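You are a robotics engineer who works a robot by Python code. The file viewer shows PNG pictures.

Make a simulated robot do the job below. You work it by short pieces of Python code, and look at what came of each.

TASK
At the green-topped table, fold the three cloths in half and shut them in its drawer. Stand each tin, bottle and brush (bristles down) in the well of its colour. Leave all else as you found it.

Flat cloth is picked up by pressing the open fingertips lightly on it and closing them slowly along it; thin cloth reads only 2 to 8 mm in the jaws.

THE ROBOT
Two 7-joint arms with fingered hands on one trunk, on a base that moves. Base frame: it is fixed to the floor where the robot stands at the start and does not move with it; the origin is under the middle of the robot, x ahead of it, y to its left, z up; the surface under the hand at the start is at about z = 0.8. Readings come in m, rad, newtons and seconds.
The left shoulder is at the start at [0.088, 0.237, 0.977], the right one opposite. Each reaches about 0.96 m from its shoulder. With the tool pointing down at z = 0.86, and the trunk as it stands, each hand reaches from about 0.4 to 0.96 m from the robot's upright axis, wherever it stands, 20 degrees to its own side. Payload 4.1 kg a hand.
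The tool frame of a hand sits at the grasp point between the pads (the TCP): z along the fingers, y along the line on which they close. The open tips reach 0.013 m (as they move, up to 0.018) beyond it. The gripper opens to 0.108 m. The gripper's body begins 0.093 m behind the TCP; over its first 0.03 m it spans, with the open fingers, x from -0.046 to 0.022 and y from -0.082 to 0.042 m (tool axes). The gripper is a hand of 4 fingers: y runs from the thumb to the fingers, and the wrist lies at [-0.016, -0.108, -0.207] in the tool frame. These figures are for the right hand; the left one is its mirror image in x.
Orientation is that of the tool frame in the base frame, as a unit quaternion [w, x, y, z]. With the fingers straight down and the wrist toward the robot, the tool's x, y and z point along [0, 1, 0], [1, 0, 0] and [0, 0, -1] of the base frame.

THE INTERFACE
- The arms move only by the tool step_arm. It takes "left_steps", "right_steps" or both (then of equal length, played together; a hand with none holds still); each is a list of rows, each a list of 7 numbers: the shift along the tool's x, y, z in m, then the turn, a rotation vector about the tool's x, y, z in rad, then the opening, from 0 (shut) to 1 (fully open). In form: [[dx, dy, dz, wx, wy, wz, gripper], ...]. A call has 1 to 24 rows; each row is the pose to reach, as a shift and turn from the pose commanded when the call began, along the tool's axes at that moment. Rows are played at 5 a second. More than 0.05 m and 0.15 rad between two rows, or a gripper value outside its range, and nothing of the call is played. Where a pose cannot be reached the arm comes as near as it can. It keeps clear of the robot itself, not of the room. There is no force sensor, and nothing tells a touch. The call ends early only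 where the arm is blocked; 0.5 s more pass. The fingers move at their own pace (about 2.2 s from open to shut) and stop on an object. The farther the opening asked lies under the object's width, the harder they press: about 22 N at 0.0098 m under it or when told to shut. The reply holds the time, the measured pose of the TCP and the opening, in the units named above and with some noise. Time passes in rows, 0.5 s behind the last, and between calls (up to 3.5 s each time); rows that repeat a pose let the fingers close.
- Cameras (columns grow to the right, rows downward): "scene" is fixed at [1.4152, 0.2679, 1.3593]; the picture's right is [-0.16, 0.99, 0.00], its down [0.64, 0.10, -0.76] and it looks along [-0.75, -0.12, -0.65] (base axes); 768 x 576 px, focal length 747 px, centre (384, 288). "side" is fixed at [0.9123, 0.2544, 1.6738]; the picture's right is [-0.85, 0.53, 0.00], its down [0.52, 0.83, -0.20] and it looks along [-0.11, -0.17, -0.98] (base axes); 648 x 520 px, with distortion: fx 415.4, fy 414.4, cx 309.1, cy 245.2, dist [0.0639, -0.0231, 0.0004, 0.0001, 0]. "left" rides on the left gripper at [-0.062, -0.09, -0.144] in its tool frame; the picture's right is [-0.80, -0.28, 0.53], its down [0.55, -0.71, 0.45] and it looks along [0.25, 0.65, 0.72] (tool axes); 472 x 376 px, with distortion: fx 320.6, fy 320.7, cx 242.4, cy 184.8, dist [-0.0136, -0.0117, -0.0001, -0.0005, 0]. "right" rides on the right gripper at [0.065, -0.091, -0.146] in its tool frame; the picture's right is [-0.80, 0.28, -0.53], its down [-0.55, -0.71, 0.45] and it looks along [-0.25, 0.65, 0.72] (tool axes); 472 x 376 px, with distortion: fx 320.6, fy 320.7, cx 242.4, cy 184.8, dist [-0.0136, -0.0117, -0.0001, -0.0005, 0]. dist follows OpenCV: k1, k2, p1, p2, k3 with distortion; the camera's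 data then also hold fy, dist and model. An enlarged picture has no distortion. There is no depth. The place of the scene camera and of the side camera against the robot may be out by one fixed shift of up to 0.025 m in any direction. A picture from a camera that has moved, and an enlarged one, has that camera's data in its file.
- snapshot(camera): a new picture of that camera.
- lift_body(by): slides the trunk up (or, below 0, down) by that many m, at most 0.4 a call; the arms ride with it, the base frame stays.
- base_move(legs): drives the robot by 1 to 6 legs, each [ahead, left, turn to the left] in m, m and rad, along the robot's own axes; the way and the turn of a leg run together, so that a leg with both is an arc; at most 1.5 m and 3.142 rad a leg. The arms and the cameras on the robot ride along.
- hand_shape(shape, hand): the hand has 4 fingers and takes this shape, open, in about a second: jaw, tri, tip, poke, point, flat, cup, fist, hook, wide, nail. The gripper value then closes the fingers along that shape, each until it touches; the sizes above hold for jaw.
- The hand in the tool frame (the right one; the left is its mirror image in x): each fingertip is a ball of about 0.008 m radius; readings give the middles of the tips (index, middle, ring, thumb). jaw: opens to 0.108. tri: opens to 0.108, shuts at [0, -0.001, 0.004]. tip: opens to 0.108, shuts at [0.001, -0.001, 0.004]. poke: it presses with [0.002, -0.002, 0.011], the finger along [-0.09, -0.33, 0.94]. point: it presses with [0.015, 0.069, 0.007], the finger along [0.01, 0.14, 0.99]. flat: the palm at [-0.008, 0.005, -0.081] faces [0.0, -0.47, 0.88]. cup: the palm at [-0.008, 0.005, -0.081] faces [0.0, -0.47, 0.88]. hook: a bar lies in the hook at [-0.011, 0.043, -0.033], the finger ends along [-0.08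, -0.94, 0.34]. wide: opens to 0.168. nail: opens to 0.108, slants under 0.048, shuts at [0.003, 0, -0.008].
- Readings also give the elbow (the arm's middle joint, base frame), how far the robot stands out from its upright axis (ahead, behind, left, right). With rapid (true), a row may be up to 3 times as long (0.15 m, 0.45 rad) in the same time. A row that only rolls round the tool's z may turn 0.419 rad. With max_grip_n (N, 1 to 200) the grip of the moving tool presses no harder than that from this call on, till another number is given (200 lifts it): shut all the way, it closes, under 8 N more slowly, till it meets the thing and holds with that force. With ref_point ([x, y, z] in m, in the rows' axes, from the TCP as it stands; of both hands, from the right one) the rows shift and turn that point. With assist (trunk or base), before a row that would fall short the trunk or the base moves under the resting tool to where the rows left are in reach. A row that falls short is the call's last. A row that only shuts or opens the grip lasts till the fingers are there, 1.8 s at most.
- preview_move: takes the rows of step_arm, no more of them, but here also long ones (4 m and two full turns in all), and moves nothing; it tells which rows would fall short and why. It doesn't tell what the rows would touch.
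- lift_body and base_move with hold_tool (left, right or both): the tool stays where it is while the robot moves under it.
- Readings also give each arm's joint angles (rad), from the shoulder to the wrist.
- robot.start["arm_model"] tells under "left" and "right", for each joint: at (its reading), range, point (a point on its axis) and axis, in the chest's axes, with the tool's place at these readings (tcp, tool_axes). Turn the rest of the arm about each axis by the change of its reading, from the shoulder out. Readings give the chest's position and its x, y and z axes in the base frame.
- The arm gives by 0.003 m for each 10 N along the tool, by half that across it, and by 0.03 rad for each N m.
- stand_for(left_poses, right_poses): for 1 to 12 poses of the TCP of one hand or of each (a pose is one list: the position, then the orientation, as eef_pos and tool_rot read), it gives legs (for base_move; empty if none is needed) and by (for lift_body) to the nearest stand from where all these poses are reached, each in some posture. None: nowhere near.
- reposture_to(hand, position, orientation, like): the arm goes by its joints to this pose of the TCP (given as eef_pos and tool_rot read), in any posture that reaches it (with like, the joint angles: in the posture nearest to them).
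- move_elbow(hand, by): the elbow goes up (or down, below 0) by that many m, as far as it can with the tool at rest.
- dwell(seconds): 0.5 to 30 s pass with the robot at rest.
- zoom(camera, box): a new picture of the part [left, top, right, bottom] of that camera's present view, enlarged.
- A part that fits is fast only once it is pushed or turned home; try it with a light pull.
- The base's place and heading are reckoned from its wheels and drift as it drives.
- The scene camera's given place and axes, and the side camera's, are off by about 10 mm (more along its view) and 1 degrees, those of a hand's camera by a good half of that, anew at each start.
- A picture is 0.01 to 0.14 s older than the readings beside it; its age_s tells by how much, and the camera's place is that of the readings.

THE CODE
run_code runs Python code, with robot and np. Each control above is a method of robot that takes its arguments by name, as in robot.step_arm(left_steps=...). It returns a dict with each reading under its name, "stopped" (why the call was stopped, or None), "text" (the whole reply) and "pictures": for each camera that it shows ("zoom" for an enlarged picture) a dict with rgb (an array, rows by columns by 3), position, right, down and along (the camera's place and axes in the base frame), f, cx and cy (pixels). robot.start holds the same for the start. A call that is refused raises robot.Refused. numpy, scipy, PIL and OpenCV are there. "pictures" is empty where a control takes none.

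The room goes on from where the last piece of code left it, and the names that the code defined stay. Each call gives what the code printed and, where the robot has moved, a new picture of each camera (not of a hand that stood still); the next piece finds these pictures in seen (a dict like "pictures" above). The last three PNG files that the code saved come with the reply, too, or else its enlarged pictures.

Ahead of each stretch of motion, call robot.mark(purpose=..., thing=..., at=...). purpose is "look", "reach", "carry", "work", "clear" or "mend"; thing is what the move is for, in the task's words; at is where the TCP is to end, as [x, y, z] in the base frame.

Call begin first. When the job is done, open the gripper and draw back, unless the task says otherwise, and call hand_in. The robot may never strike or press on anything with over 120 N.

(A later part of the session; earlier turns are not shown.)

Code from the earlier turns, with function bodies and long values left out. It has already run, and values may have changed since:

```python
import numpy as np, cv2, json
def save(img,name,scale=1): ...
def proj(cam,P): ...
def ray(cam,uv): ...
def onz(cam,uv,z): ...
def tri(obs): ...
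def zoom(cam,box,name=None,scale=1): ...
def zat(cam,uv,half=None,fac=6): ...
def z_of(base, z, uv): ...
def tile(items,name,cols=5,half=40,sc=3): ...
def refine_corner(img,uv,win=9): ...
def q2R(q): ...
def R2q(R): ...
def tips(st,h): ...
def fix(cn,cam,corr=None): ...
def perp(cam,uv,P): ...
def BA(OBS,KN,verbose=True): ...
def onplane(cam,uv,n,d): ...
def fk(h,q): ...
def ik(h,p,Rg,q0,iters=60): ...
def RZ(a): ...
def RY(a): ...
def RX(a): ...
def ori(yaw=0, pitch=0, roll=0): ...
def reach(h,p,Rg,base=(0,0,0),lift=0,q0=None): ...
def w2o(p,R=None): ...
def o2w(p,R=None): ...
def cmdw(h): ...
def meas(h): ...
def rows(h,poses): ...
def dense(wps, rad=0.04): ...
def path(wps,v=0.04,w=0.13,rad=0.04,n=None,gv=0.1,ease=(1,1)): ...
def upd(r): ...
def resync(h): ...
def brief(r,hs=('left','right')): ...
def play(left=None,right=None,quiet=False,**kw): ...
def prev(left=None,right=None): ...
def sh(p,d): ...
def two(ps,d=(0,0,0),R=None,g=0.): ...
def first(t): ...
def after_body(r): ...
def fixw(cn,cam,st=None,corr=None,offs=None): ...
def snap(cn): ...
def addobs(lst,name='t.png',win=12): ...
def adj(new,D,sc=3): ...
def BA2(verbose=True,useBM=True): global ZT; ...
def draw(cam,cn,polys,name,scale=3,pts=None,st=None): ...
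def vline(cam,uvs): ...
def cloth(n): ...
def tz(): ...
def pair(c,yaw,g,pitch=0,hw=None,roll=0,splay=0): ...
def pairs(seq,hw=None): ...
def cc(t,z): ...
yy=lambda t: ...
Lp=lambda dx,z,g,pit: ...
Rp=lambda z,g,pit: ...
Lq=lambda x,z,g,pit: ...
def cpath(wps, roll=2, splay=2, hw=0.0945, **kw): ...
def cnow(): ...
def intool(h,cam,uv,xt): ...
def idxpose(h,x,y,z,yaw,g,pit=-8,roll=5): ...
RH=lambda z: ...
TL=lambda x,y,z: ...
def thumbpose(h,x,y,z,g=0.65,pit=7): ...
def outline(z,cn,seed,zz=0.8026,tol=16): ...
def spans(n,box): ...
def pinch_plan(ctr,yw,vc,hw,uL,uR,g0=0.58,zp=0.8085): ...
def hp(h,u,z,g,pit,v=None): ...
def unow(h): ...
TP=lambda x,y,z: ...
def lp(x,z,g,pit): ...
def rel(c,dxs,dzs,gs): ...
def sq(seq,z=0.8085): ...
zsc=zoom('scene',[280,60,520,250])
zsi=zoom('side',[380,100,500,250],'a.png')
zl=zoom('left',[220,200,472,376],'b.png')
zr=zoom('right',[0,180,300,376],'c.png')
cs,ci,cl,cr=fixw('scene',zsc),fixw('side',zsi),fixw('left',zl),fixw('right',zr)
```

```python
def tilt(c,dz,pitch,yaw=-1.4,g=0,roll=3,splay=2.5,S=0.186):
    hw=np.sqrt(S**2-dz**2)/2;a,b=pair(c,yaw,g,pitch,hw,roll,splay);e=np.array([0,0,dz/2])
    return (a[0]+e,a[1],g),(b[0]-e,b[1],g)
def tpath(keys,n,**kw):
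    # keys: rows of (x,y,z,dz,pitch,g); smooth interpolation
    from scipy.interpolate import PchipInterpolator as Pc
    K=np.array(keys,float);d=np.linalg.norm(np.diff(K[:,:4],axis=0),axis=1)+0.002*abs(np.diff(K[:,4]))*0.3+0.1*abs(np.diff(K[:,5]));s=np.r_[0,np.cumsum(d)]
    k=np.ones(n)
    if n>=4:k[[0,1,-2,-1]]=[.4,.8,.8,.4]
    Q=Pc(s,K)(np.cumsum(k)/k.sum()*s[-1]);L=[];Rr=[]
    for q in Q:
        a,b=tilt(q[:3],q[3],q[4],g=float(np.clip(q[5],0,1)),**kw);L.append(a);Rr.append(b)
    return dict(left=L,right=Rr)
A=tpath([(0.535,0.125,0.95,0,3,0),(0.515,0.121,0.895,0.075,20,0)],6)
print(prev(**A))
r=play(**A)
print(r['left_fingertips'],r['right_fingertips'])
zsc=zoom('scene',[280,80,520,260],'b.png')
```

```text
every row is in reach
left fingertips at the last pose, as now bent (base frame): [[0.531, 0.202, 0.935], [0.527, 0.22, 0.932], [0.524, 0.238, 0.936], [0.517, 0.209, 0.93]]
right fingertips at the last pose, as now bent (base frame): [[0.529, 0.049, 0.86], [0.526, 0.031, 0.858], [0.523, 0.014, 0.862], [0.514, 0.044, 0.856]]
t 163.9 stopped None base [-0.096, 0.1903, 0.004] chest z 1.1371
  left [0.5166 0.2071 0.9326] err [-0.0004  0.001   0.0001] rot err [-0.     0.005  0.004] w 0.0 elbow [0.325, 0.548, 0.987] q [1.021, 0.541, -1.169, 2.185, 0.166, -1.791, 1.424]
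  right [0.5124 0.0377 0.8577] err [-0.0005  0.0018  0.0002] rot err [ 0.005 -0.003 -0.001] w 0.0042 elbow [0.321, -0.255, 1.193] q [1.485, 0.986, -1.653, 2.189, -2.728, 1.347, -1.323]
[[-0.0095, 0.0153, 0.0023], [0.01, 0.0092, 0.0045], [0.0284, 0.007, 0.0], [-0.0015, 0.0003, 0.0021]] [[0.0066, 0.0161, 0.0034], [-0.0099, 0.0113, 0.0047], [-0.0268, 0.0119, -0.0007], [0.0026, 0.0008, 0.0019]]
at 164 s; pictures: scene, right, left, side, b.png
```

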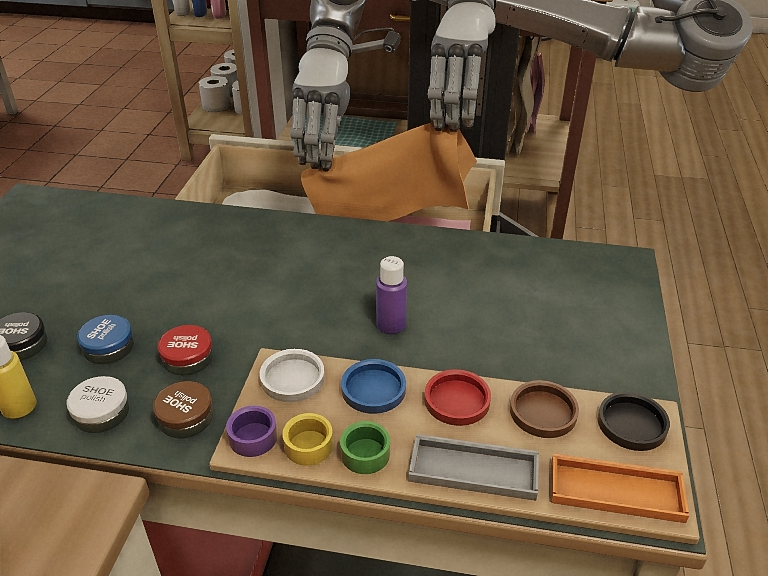

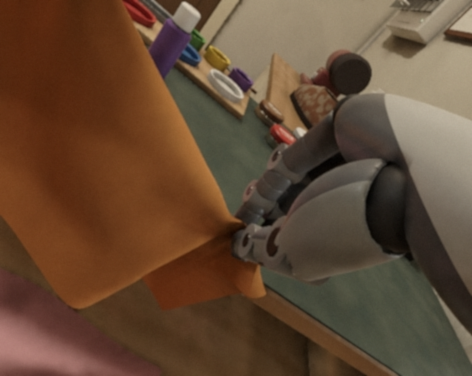

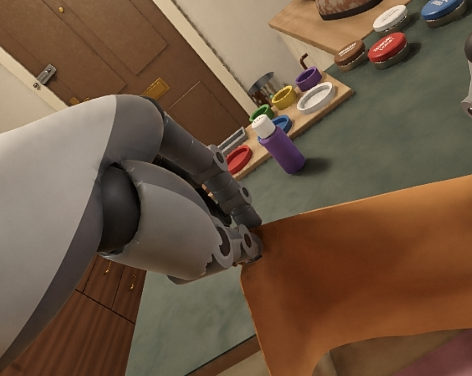

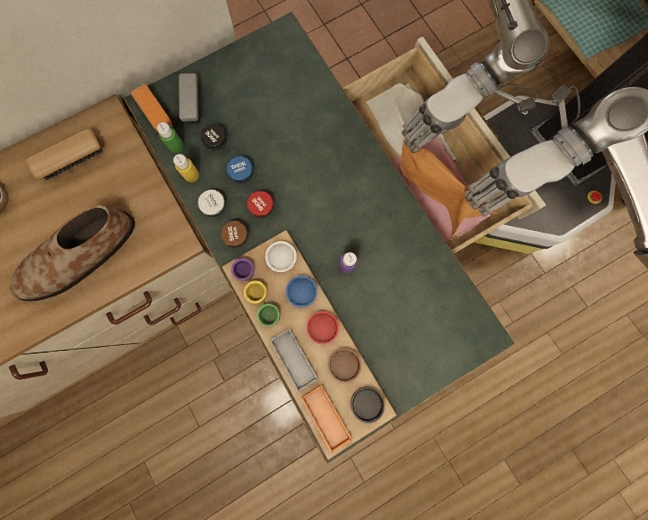

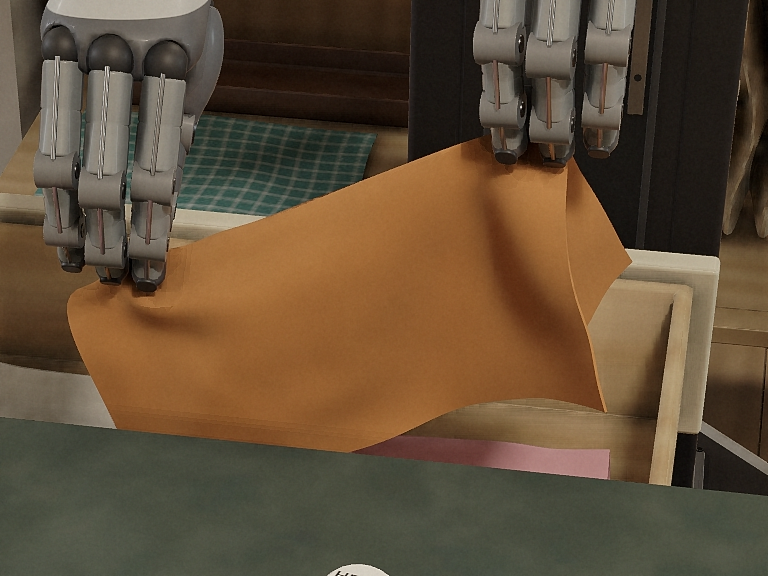

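```python
a=zoom('right',[40,190,290,376],'a.png',2);b=zoom('right',[130,205,280,325],'b.png',2);c=zoom('side',[390,125,490,245],'c.png',1.5)
```

```text
at 169 s; pictures: a.png, b.png, c.png
```

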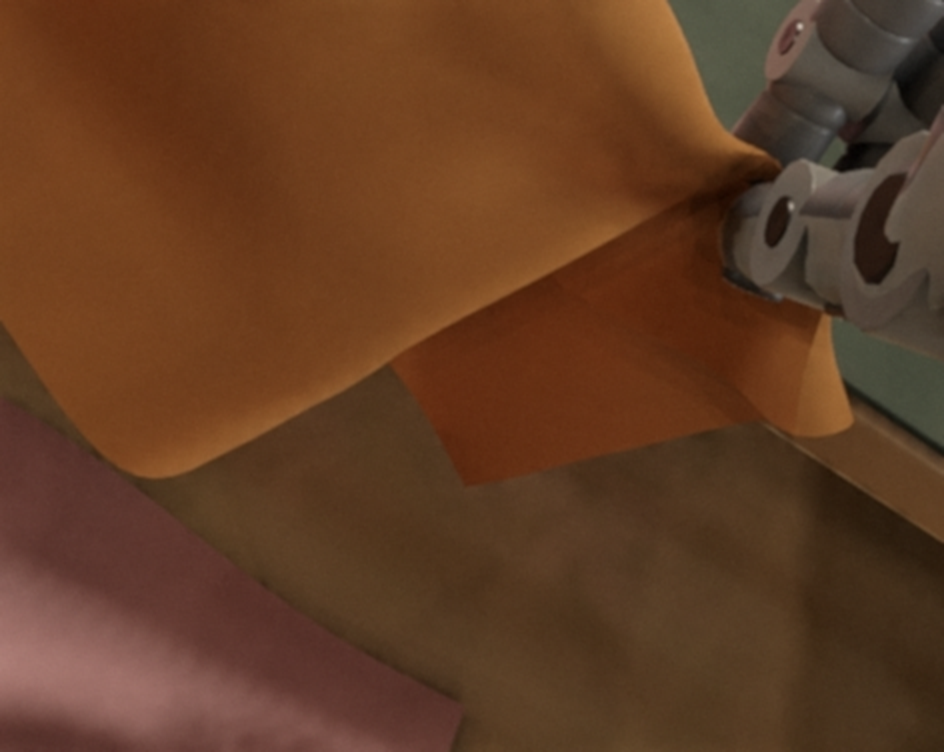

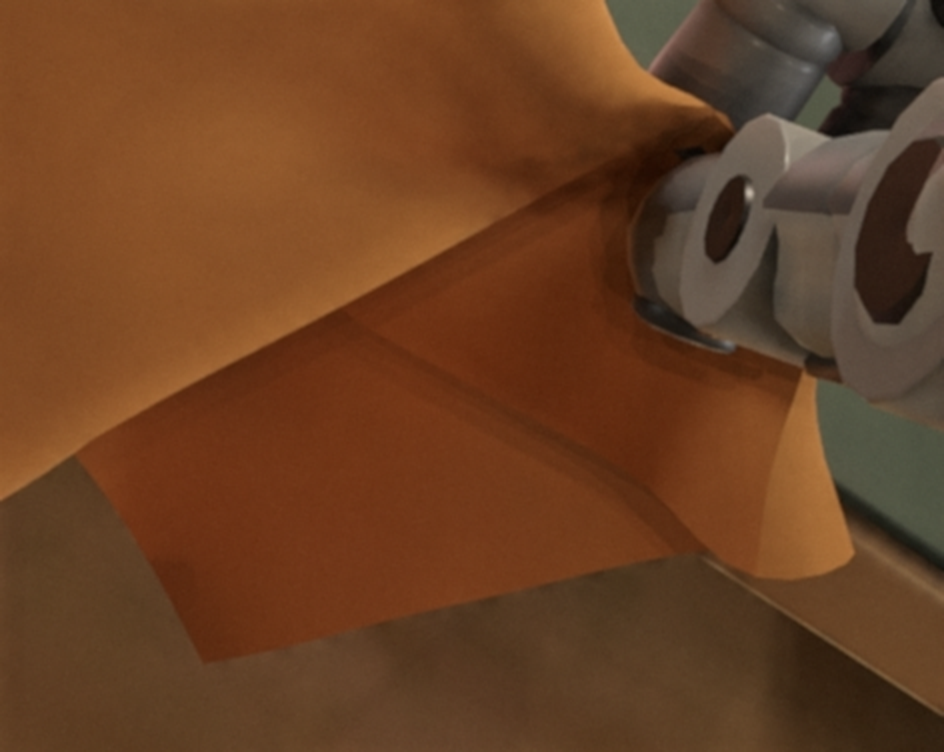

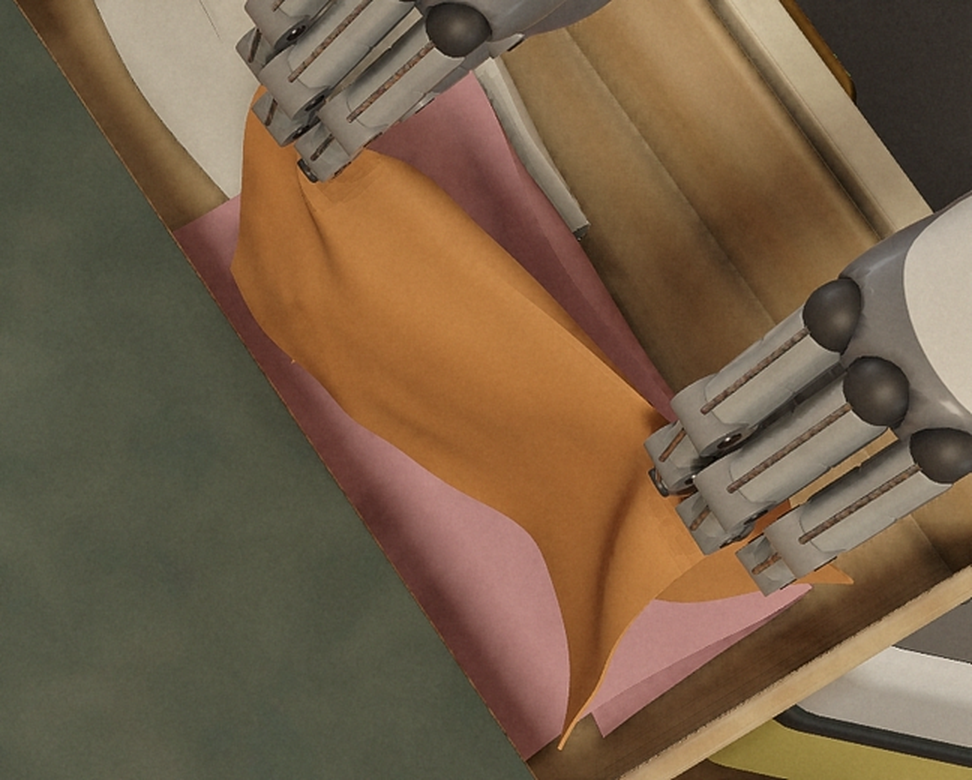

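```python
robot.mark(purpose='mend',thing='orange cloth',at=[0.47,0.121,0.88])
Lw=[cmdw('left'),(np.array([0.475,0.208,0.885]),ori(-3.9,5,3),0)]
Rw=[cmdw('right'),(np.array([0.471,0.030,0.88]),ori(50,5,-3),0)]
A=dict(left=path(Lw,n=9),right=path(Rw,n=9))
print(prev(**A))
```

```text
every row is in reach
left fingertips at the last pose, as now bent (base frame): [[0.489, 0.203, 0.883], [0.484, 0.222, 0.882], [0.483, 0.24, 0.887], [0.474, 0.209, 0.883]]
right fingertips at the last pose, as now bent (base frame): [[0.476, 0.051, 0.878], [0.487, 0.037, 0.877], [0.499, 0.026, 0.882], [0.469, 0.037, 0.878]]
at 169 s; pictures: scene, side
```

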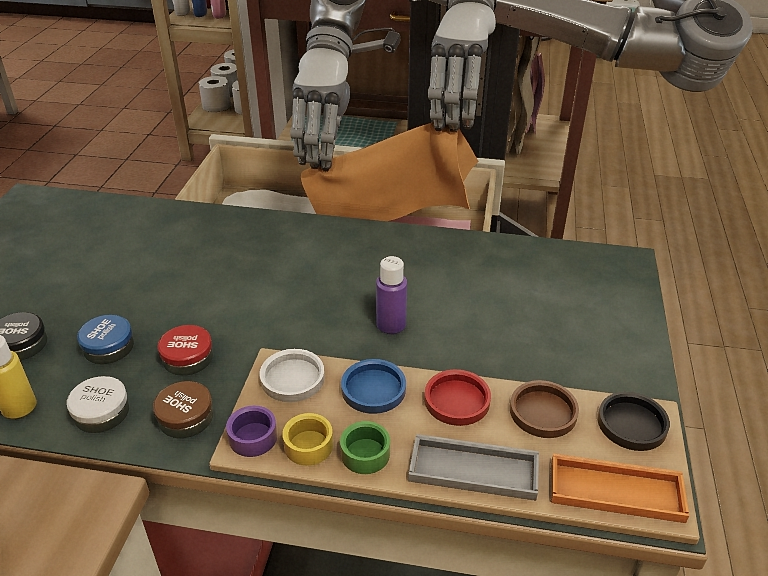

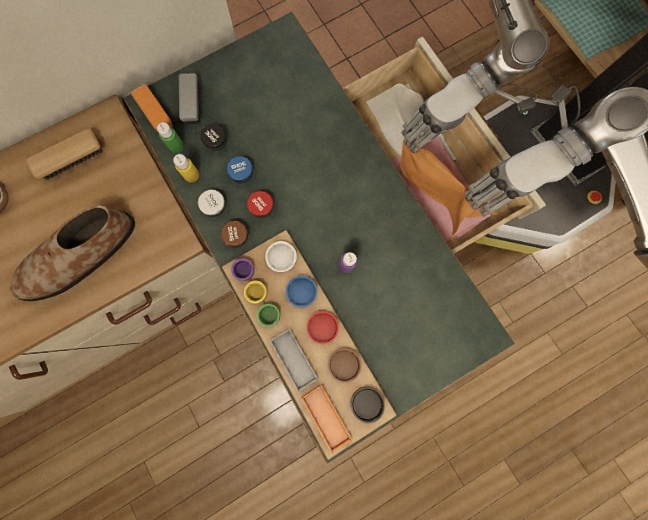

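```python
r=play(**A)
print(r['left_fingertips'],r['right_fingertips'])
zoom('scene',[280,80,520,260],'b.png');zoom('side',[400,115,510,245],'c.png',1.5);None
```

```text
t 172.2 stopped None base [-0.096, 0.1903, 0.004] chest z 1.1381
  left [0.4748 0.2093 0.8853] err [-0.0002  0.0013  0.0003] rot err [ 0.004 -0.002  0.003] w 0.0 elbow [0.315, 0.544, 0.968] q [0.967, 0.513, -1.124, 2.206, 0.382, -1.868, 1.422]
  right [0.4706 0.031  0.88  ] err [-0.0004  0.001  -0.    ] rot err [ 0.002  0.    -0.001] w 0.0042 elbow [0.278, -0.245, 1.337] q [1.993, 1.073, -2.304, 1.988, -2.169, 0.127, -2.197]
[[-0.0095, 0.0153, 0.0023], [0.01, 0.0092, 0.0045], [0.0284, 0.007, 0.0], [-0.0026, -0.0001, 0.002]] [[0.0077, 0.0172, 0.0031], [-0.0099, 0.0113, 0.0047], [-0.0268, 0.0119, -0.0007], [0.0029, 0.002, 0.0022]]
at 173 s; pictures: scene, right, left, side, b.png, c.png
```

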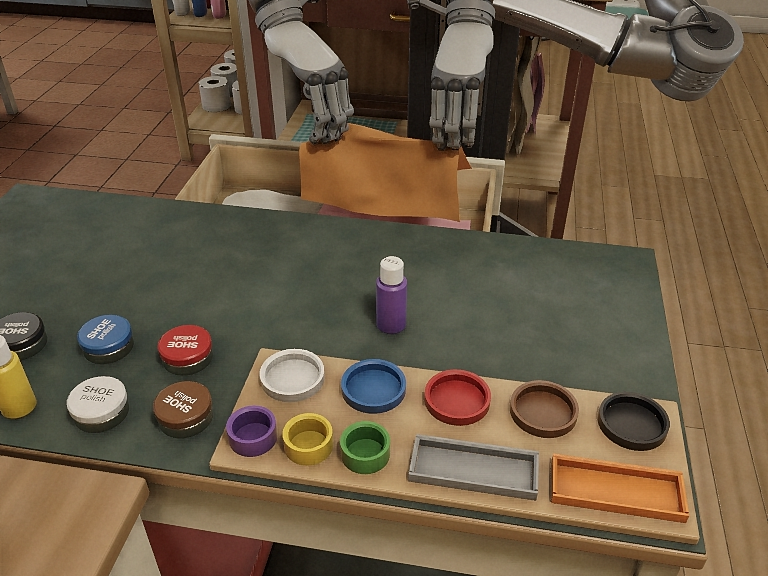

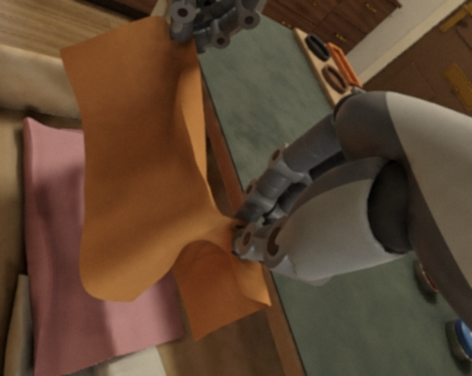

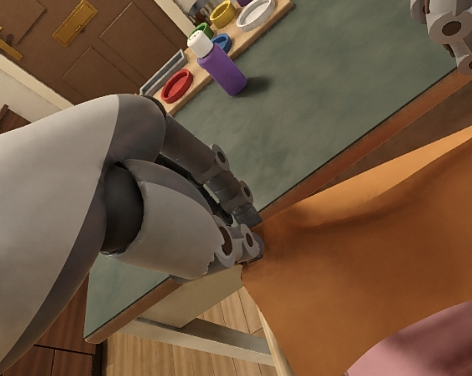

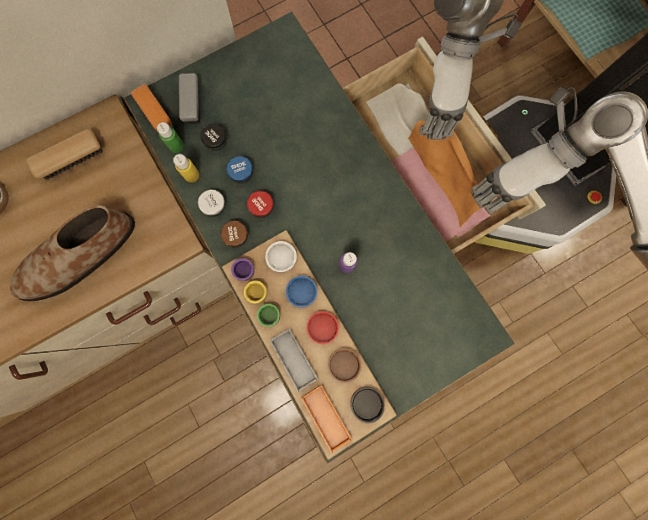

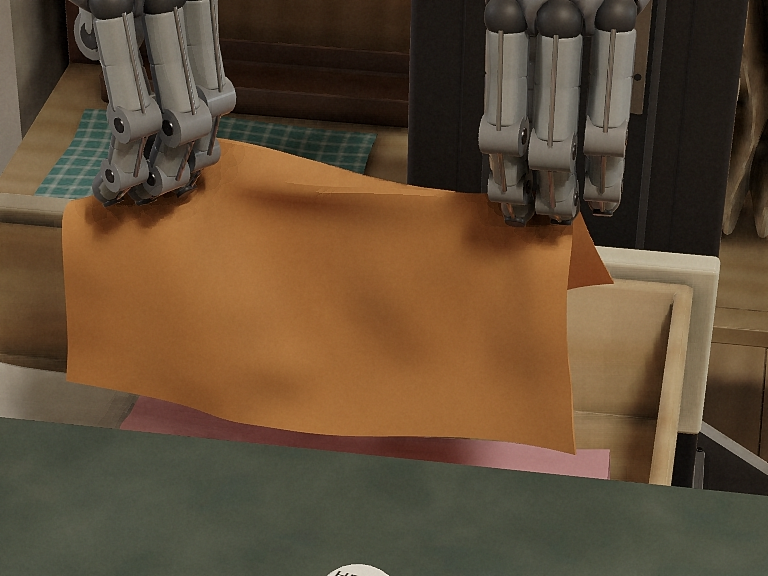

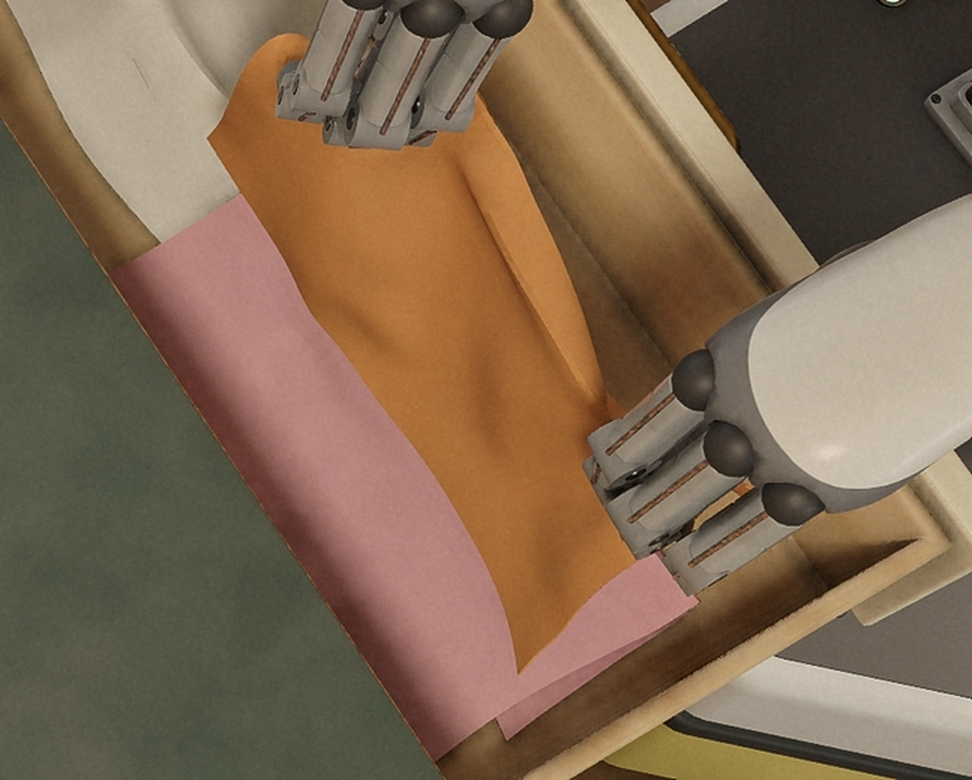

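```python
a=zoom('right',[60,170,290,354],'a.png',2);b=zoom('right',[30,0,290,208],'b.png',2)
```

```text
at 173 s; pictures: a.png, b.png
```

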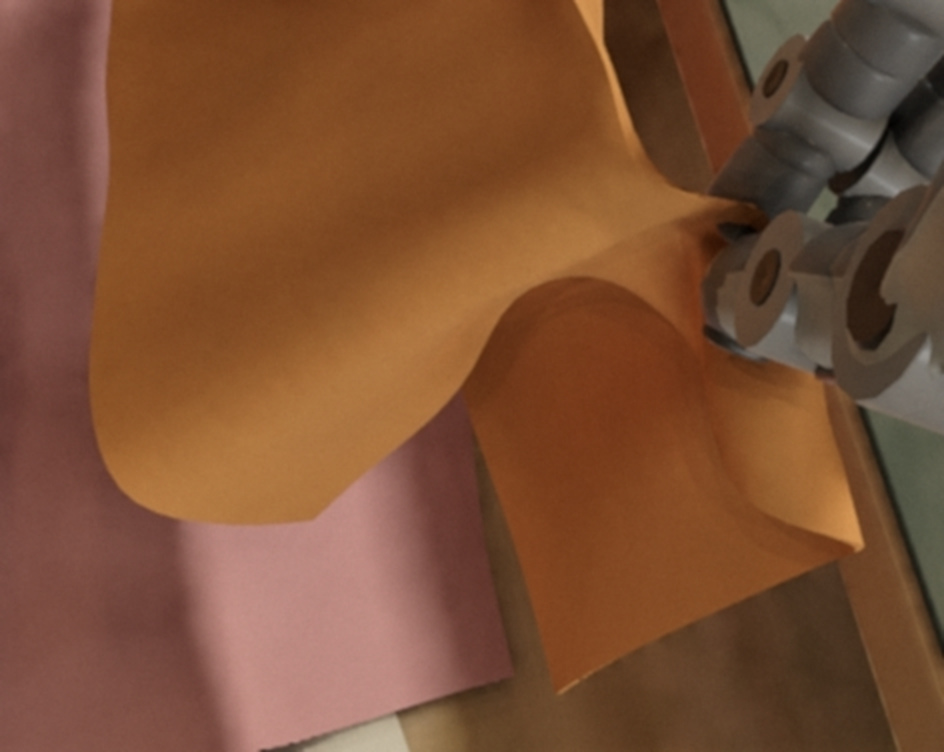

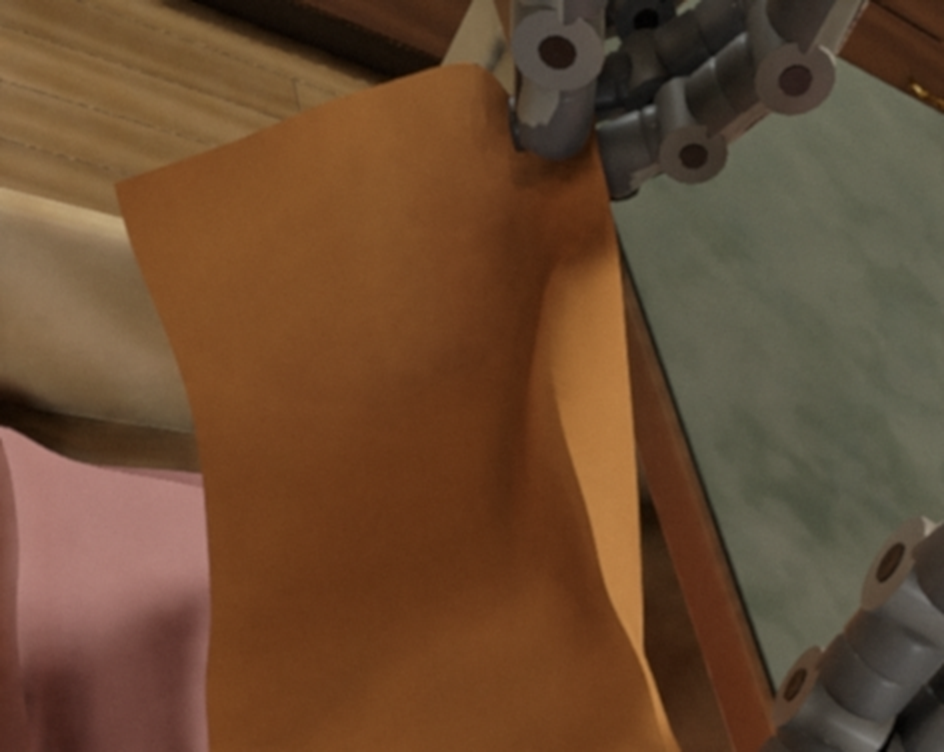

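```python
zsc=zoom('scene',[280,80,520,260]);zsi=zoom('side',[400,115,510,245]);zp=zoom('right',[220,200,290,256],'c.png',2)
cs,ci,ca,cb=fixw('scene',zsc),fixw('side',zsi),fixw('right',a),fixw('right',b)
nl=tri([(cs,(613,283)),(cb,(115/2,185/2))]);print('nl',nl)
print('fl',tri([(cs,(576,454)),(ci,(520/1.5,675/1.5))]))
print('fr',tri([(cs,(67,381)),(ci,(207/1.5,138/1.5)),(ca,(559/2,693/2))]))
print('flap',tri([(cs,(63,208)),(ci,(280/1.5,35/1.5)),(ca,(861/2,546/2))]))
for z in(0.76,0.77,0.78,0.79,0.80):
    p=onz(ca,(315/2,520/2),z)[0];print(p,np.linalg.norm(p-nl[0]),np.linalg.norm(p-[0.475,0.037,0.875]))
```

```text
nl (array([0.4097, 0.2426, 0.8042]), [4.608756140827762e-05, 4.6087561408433726e-05])
fl (array([0.5098, 0.2349, 0.7726]), [0.0002116393564028309, 0.0002116393564027291])
fr (array([ 0.4859, -0.0073,  0.7725]), [0.0006885252404154235, 0.0005662894540487132, 0.00125327604849809])
flap (array([ 0.4857, -0.0014,  0.8647]), [0.0012011295948126531, 0.0020281253666330026, 0.0013851557421737089])
[0.4515 0.0359 0.76  ] 0.21543731931182916 0.11738442912448617
[0.4472 0.0344 0.77  ] 0.2143013029467425 0.10863888493022886
[0.443  0.0329 0.78  ] 0.21372309426617764 0.10033151609797893
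[0.4388 0.0313 0.79  ] 0.21370722095048855 0.09258035219088345
[0.4345 0.0298 0.8   ] 0.21425380798409613 0.08553673355167678
at 173 s; pictures: c.png
```

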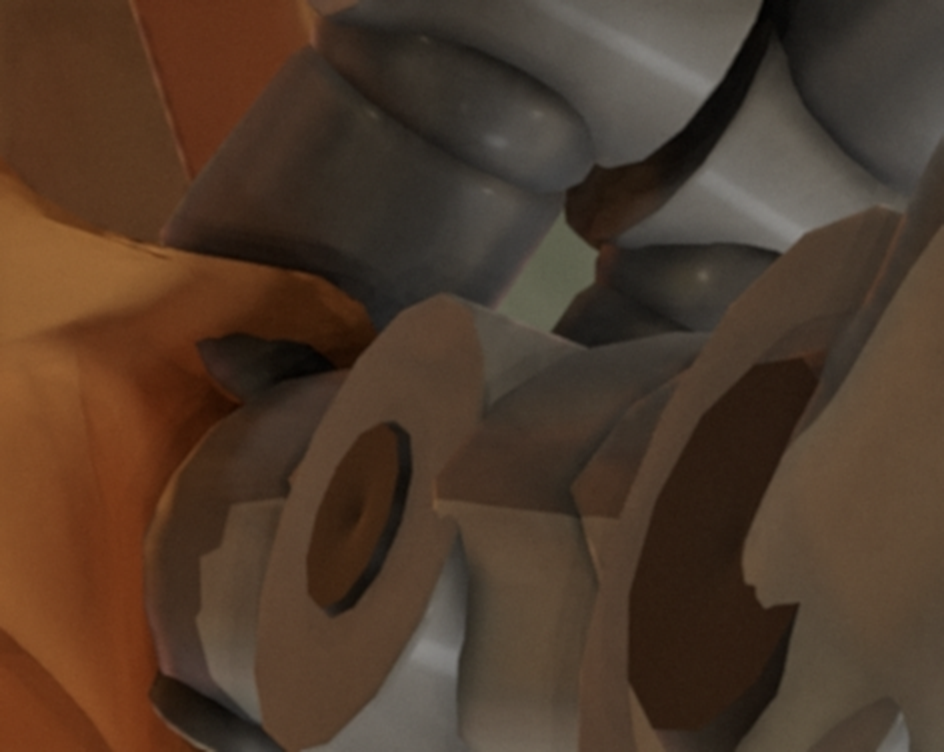

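```python
def oriw(yaw,pitch,roll): return RY(-np.radians(pitch))@ori(yaw,0,roll)
print(np.round(oriw(0,20,0)-ori(0,20,0),4).max())
from scipy.interpolate import PchipInterpolator as Pc
def kpath(keys,n,ease=(1,1),s=None):
    # keys rows: x,y,z,yaw,pitch,roll,g ; equal time between keys unless s given
    K=np.array(keys,float);s=np.arange(len(K)) if s is None else np.array(s,float)
    k=np.ones(n)
    if n>=4:
        if ease[0]:k[[0,1]]=[.4,.8]
        if ease[1]:k[[-1,-2]]=[.4,.8]
    Q=Pc(s,K)(np.cumsum(k)/k.sum()*s[-1])
    return [(q[:3],oriw(*q[3:6]),float(np.clip(q[6],0,1))) for q in Q]
KL=[(0.475,0.208,0.885,-3.9,5,3,0),(0.522,0.192,0.847,-3.9,16,3,0),(0.534,0.19,0.812,-3.9,20,3,0),(0.530,0.194,0.783,-3.9,20,3,0)]
KR=[(0.471,0.030,0.88,50,3,-3,0),(0.511,0.013,0.847,50,12,-3,0),(0.519,0.011,0.817,50,15,-3,0),(0.512,0.015,0.792,48,15,-3,0)]
A=dict(left=kpath(KL,8,s=[0,2,3,4]),right=kpath(KR,8,s=[0,2,3,4]))
print(prev(**A))
```

```text
0.0
every row is in reach
left fingertips at the last pose, as now bent (base frame): [[0.544, 0.189, 0.785], [0.54, 0.208, 0.782], [0.537, 0.226, 0.788], [0.53, 0.196, 0.781]]
right fingertips at the last pose, as now bent (base frame): [[0.518, 0.038, 0.79], [0.528, 0.022, 0.793], [0.538, 0.01, 0.8], [0.512, 0.023, 0.789]]
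at 173 s; pictures: scene, side
```

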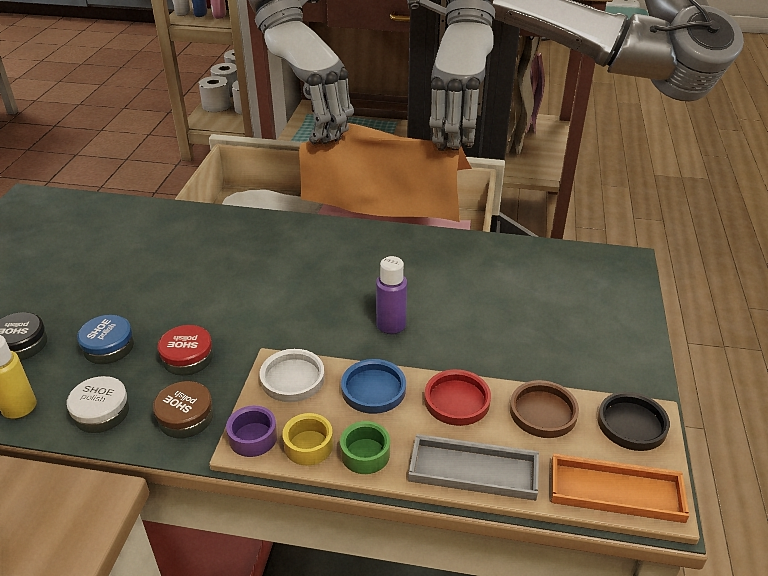

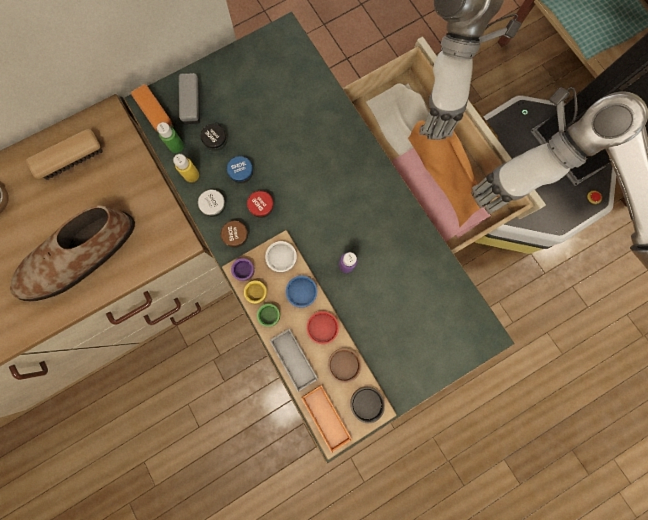

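```python
robot.mark(purpose='carry',thing='orange cloth',at=[0.395,0.12,0.737])
r=play(**A)
print(r['left_fingertips'],r['right_fingertips'])
a=zoom('right',[30,0,330,376],'a.png',2)
```

```text
t 175.2 stopped None base [-0.096, 0.1903, 0.004] chest z 1.1387
  left [0.5293 0.1947 0.7832] err [-0.0007  0.0007  0.0002] rot err [-0.002 -0.002 -0.004] w 0.0 elbow [0.289, 0.542, 0.927] q [0.867, 0.483, -1.375, 1.906, -0.086, -1.534, 1.532]
  right [0.5109 0.0166 0.7917] err [-0.0011  0.0016 -0.0003] rot err [-0.    -0.002 -0.001] w 0.0042 elbow [0.281, -0.306, 1.181] q [1.389, 1.138, -1.724, 1.97, -2.623, 0.496, -2.208]
[[-0.0095, 0.0153, 0.0023], [0.01, 0.0092, 0.0045], [0.0284, 0.007, 0.0], [-0.0026, -0.0001, 0.002]] [[0.0077, 0.0172, 0.0031], [-0.0099, 0.0113, 0.0047], [-0.0268, 0.0119, -0.0007], [0.0029, 0.002, 0.0022]]
at 175 s; pictures: scene, right, left, side, a.png
```

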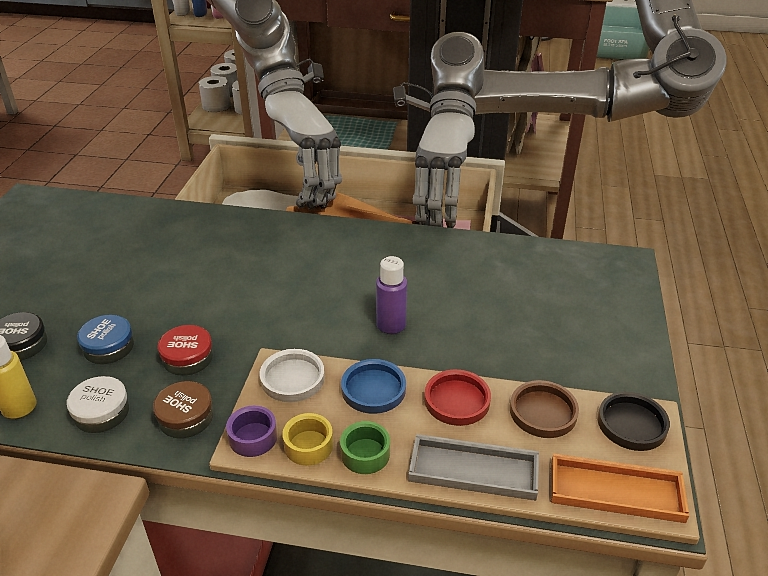

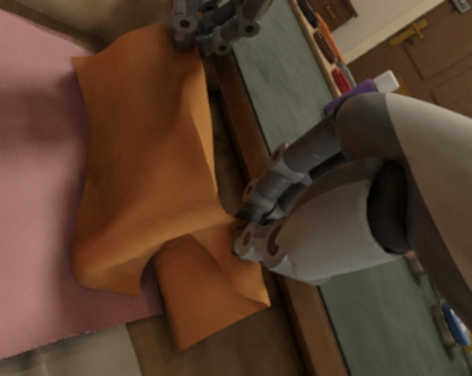

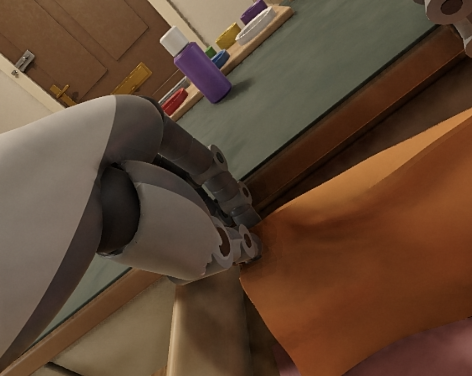

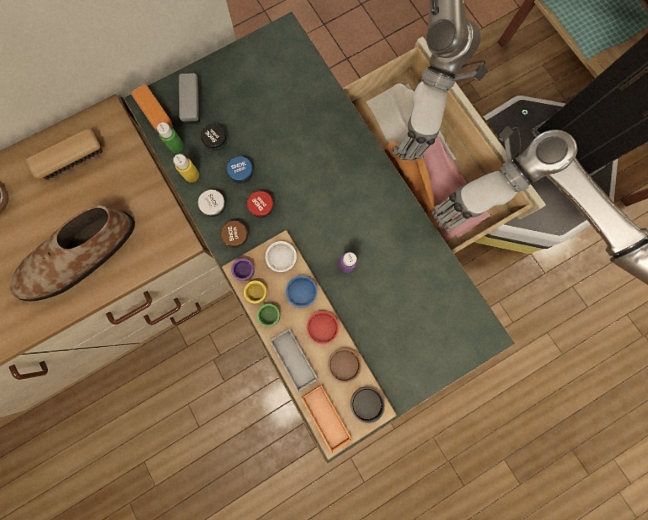

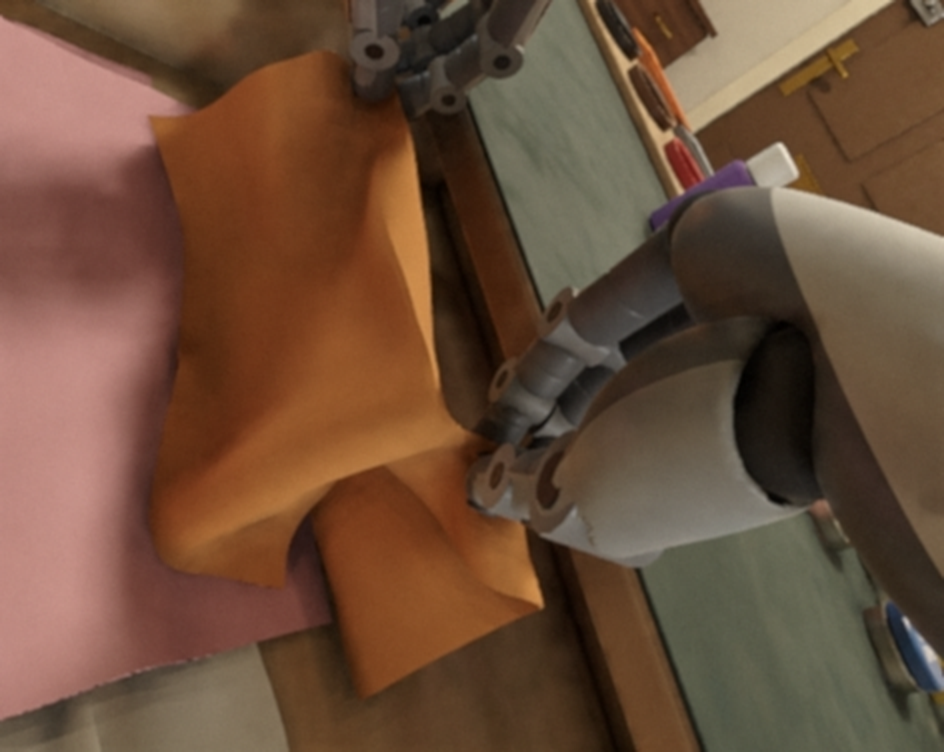

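```python
ca=fixw('right',a)
for uv in((150,116),(184,250),(178,360),(152,520),(170,567),(285,587)): print(uv,onz(ca,np.array(uv)/2,0.70))
print('fr',onz(ca,np.array((367,696))/2,0.69))
z=zoom('right',[150,0,290,112],'a.png',2)
z2=zoom('scene',[260,80,360,215],'b.png')
z3=zoom('side',[395,50,485,165],'c.png',1.5)
```

```text
(150, 116) [[0.4818 0.2142 0.7   ]]
(184, 250) [[0.4855 0.1488 0.7   ]]
(178, 360) [[0.475  0.0997 0.7   ]]
(152, 520) [[0.4575 0.043  0.7   ]]
(170, 567) [[0.4607 0.0277 0.7   ]]
(285, 587) [[0.4991 0.0133 0.7   ]]
fr [[ 0.5315 -0.0324  0.69  ]]
at 175 s; pictures: a.png, b.png, c.png
```

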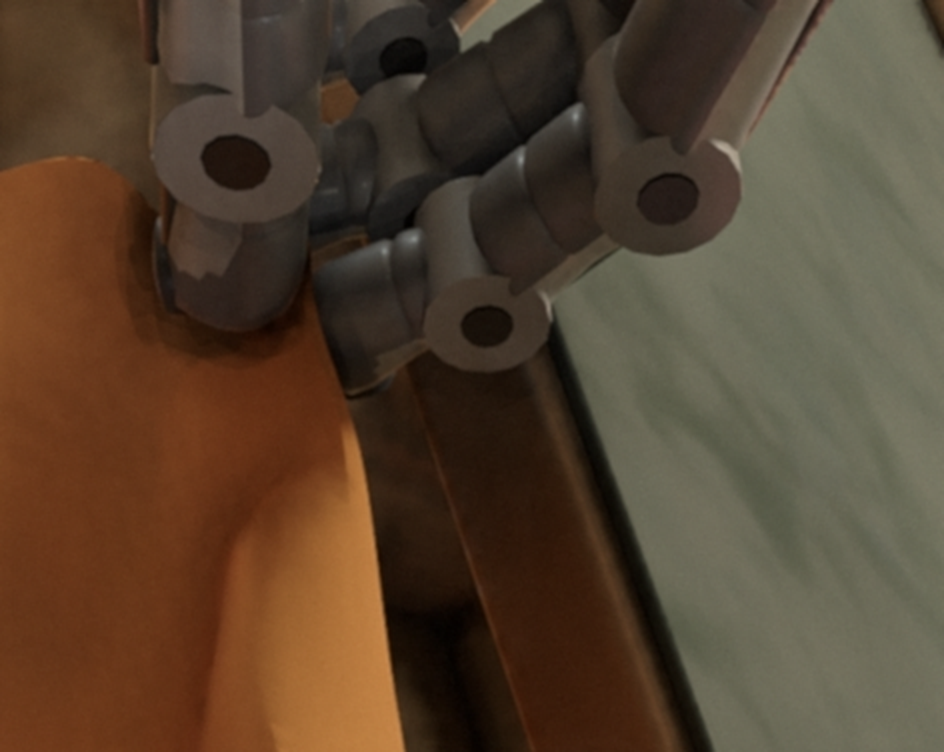

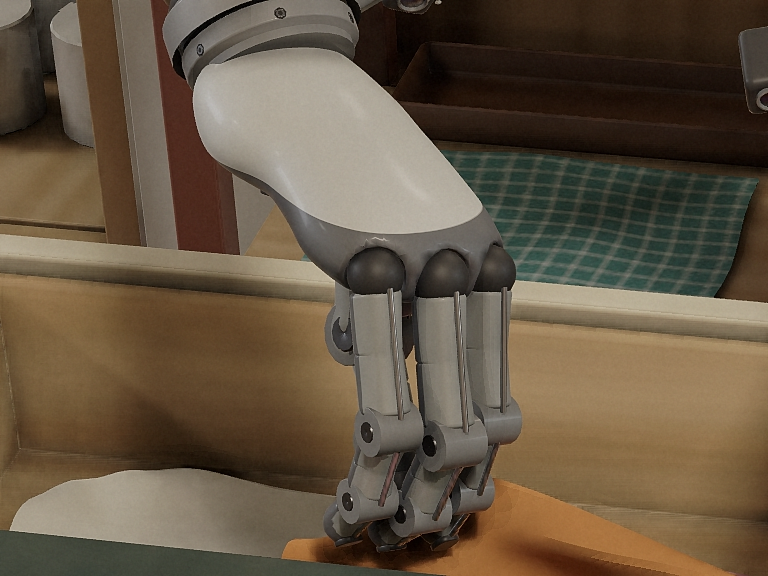

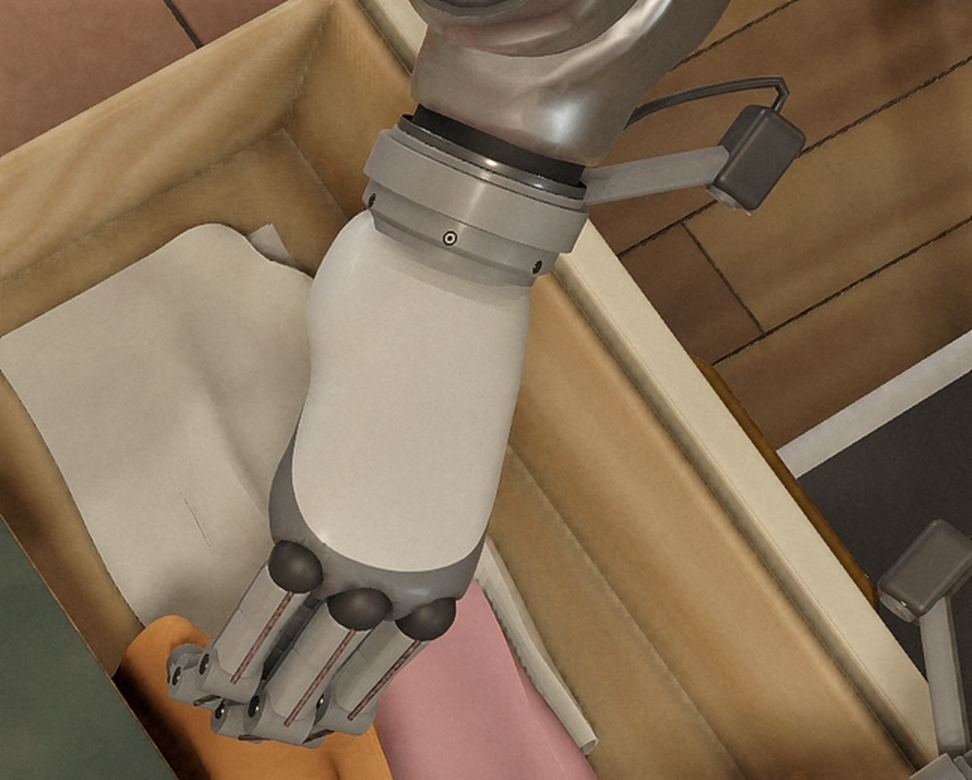

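```python
cz=fixw('right',z);p,R=meas('left')[:2]
def intool(cam,uv,p,R,x0):
    d=ray(cam,uv)[0];o=R.T@(cam['position']-p);dl=R.T@d;t=(x0-o[0])/dl[0];return o+t*dl
for nm,uv,x0 in(('thumb IP',(236,160),-0.012),('thumb back top',(140,0),-0.003),('thumb back',(152,150),-0.003),('thumb tip',(235,332),-0.003),('DIP',(487,325),-0.018),('PIP',(668,198),-0.018),('PIP back',(742,190),-0.018),('prox back',(835,0),-0.010)):
    print(nm,intool(cz,np.array(uv)/2,p,R,x0))
```

```text
thumb IP [-0.012  -0.0101 -0.0201]
thumb back top [-0.003  -0.0225 -0.0283]
thumb back [-0.003  -0.0148 -0.0106]
thumb tip [-0.003   0.0046  0.0126]
DIP [-0.018   0.0243 -0.0122]
PIP [-0.018   0.0351 -0.0363]
PIP back [-0.018   0.0429 -0.0402]
prox back [-0.01    0.0442 -0.0598]
at 175 s; pictures: none, as the robot has not moved
```

```python
KL=[(0.530,0.194,0.783,-3.9,20,3,0),(0.50,0.197,0.789,-3.9,17,3,0),(0.465,0.200,0.785,-3.9,12,3,0),(0.43,0.203,0.77,-3.9,7,3,0),(0.402,0.206,0.747,-3.9,2,2.5,0),(0.383,0.207,0.724,-3.9,-3,2,0)]
KR=[(0.512,0.015,0.792,48,15,-3,0),(0.487,0.017,0.792,46,13,-3,0),(0.456,0.019,0.786,38,10,-3,0),(0.424,0.020,0.772,26,6,-3,0),(0.397,0.021,0.751,13,2,-2.5,0),(0.378,0.021,0.731,3,-3,-2,0)]
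A=dict(left=kpath(KL,11),right=kpath(KR,11))
t=prev(**A);print(t)
if t.startswith('every'):
    r=play(**A)
    print(r['left_fingertips'],r['right_fingertips'])
    zoom('side',[385,105,525,255],'c.png',1.5)
```

```text
every row is in reach
left fingertips at the last pose, as now bent (base frame): [[0.396, 0.201, 0.72], [0.392, 0.22, 0.719], [0.391, 0.238, 0.724], [0.382, 0.208, 0.722]]
right fingertips at the last pose, as now bent (base frame): [[0.394, 0.034, 0.726], [0.39, 0.016, 0.726], [0.391, -0.001, 0.731], [0.38, 0.028, 0.728]]
t 178.6 stopped None base [-0.096, 0.1903, 0.004] chest z 1.138
  left [0.3824 0.2079 0.7241] err [-0.0006  0.0009  0.0001] rot err [-0.002 -0.003 -0.001] w 0.0 elbow [0.241, 0.559, 0.881] q [0.698, 0.492, -1.354, 2.162, 0.166, -1.726, 1.513]
  right [0.3776 0.0224 0.7309] err [-0.0004  0.0014 -0.0001] rot err [ 0.003 -0.     0.001] w 0.0042 elbow [0.28, -0.299, 1.077] q [1.073, 1.009, -1.47, 2.225, -2.599, 1.311, -1.555]
[[-0.0095, 0.0153, 0.0023], [0.01, 0.0092, 0.0045], [0.0284, 0.007, 0.0], [-0.0026, -0.0001, 0.002]] [[0.0077, 0.0166, 0.0039], [-0.0099, 0.0113, 0.0047], [-0.0268, 0.0119, -0.0007], [0.0027, 0.0027, 0.0013]]
at 179 s; pictures: scene, right, left, side, c.png
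```

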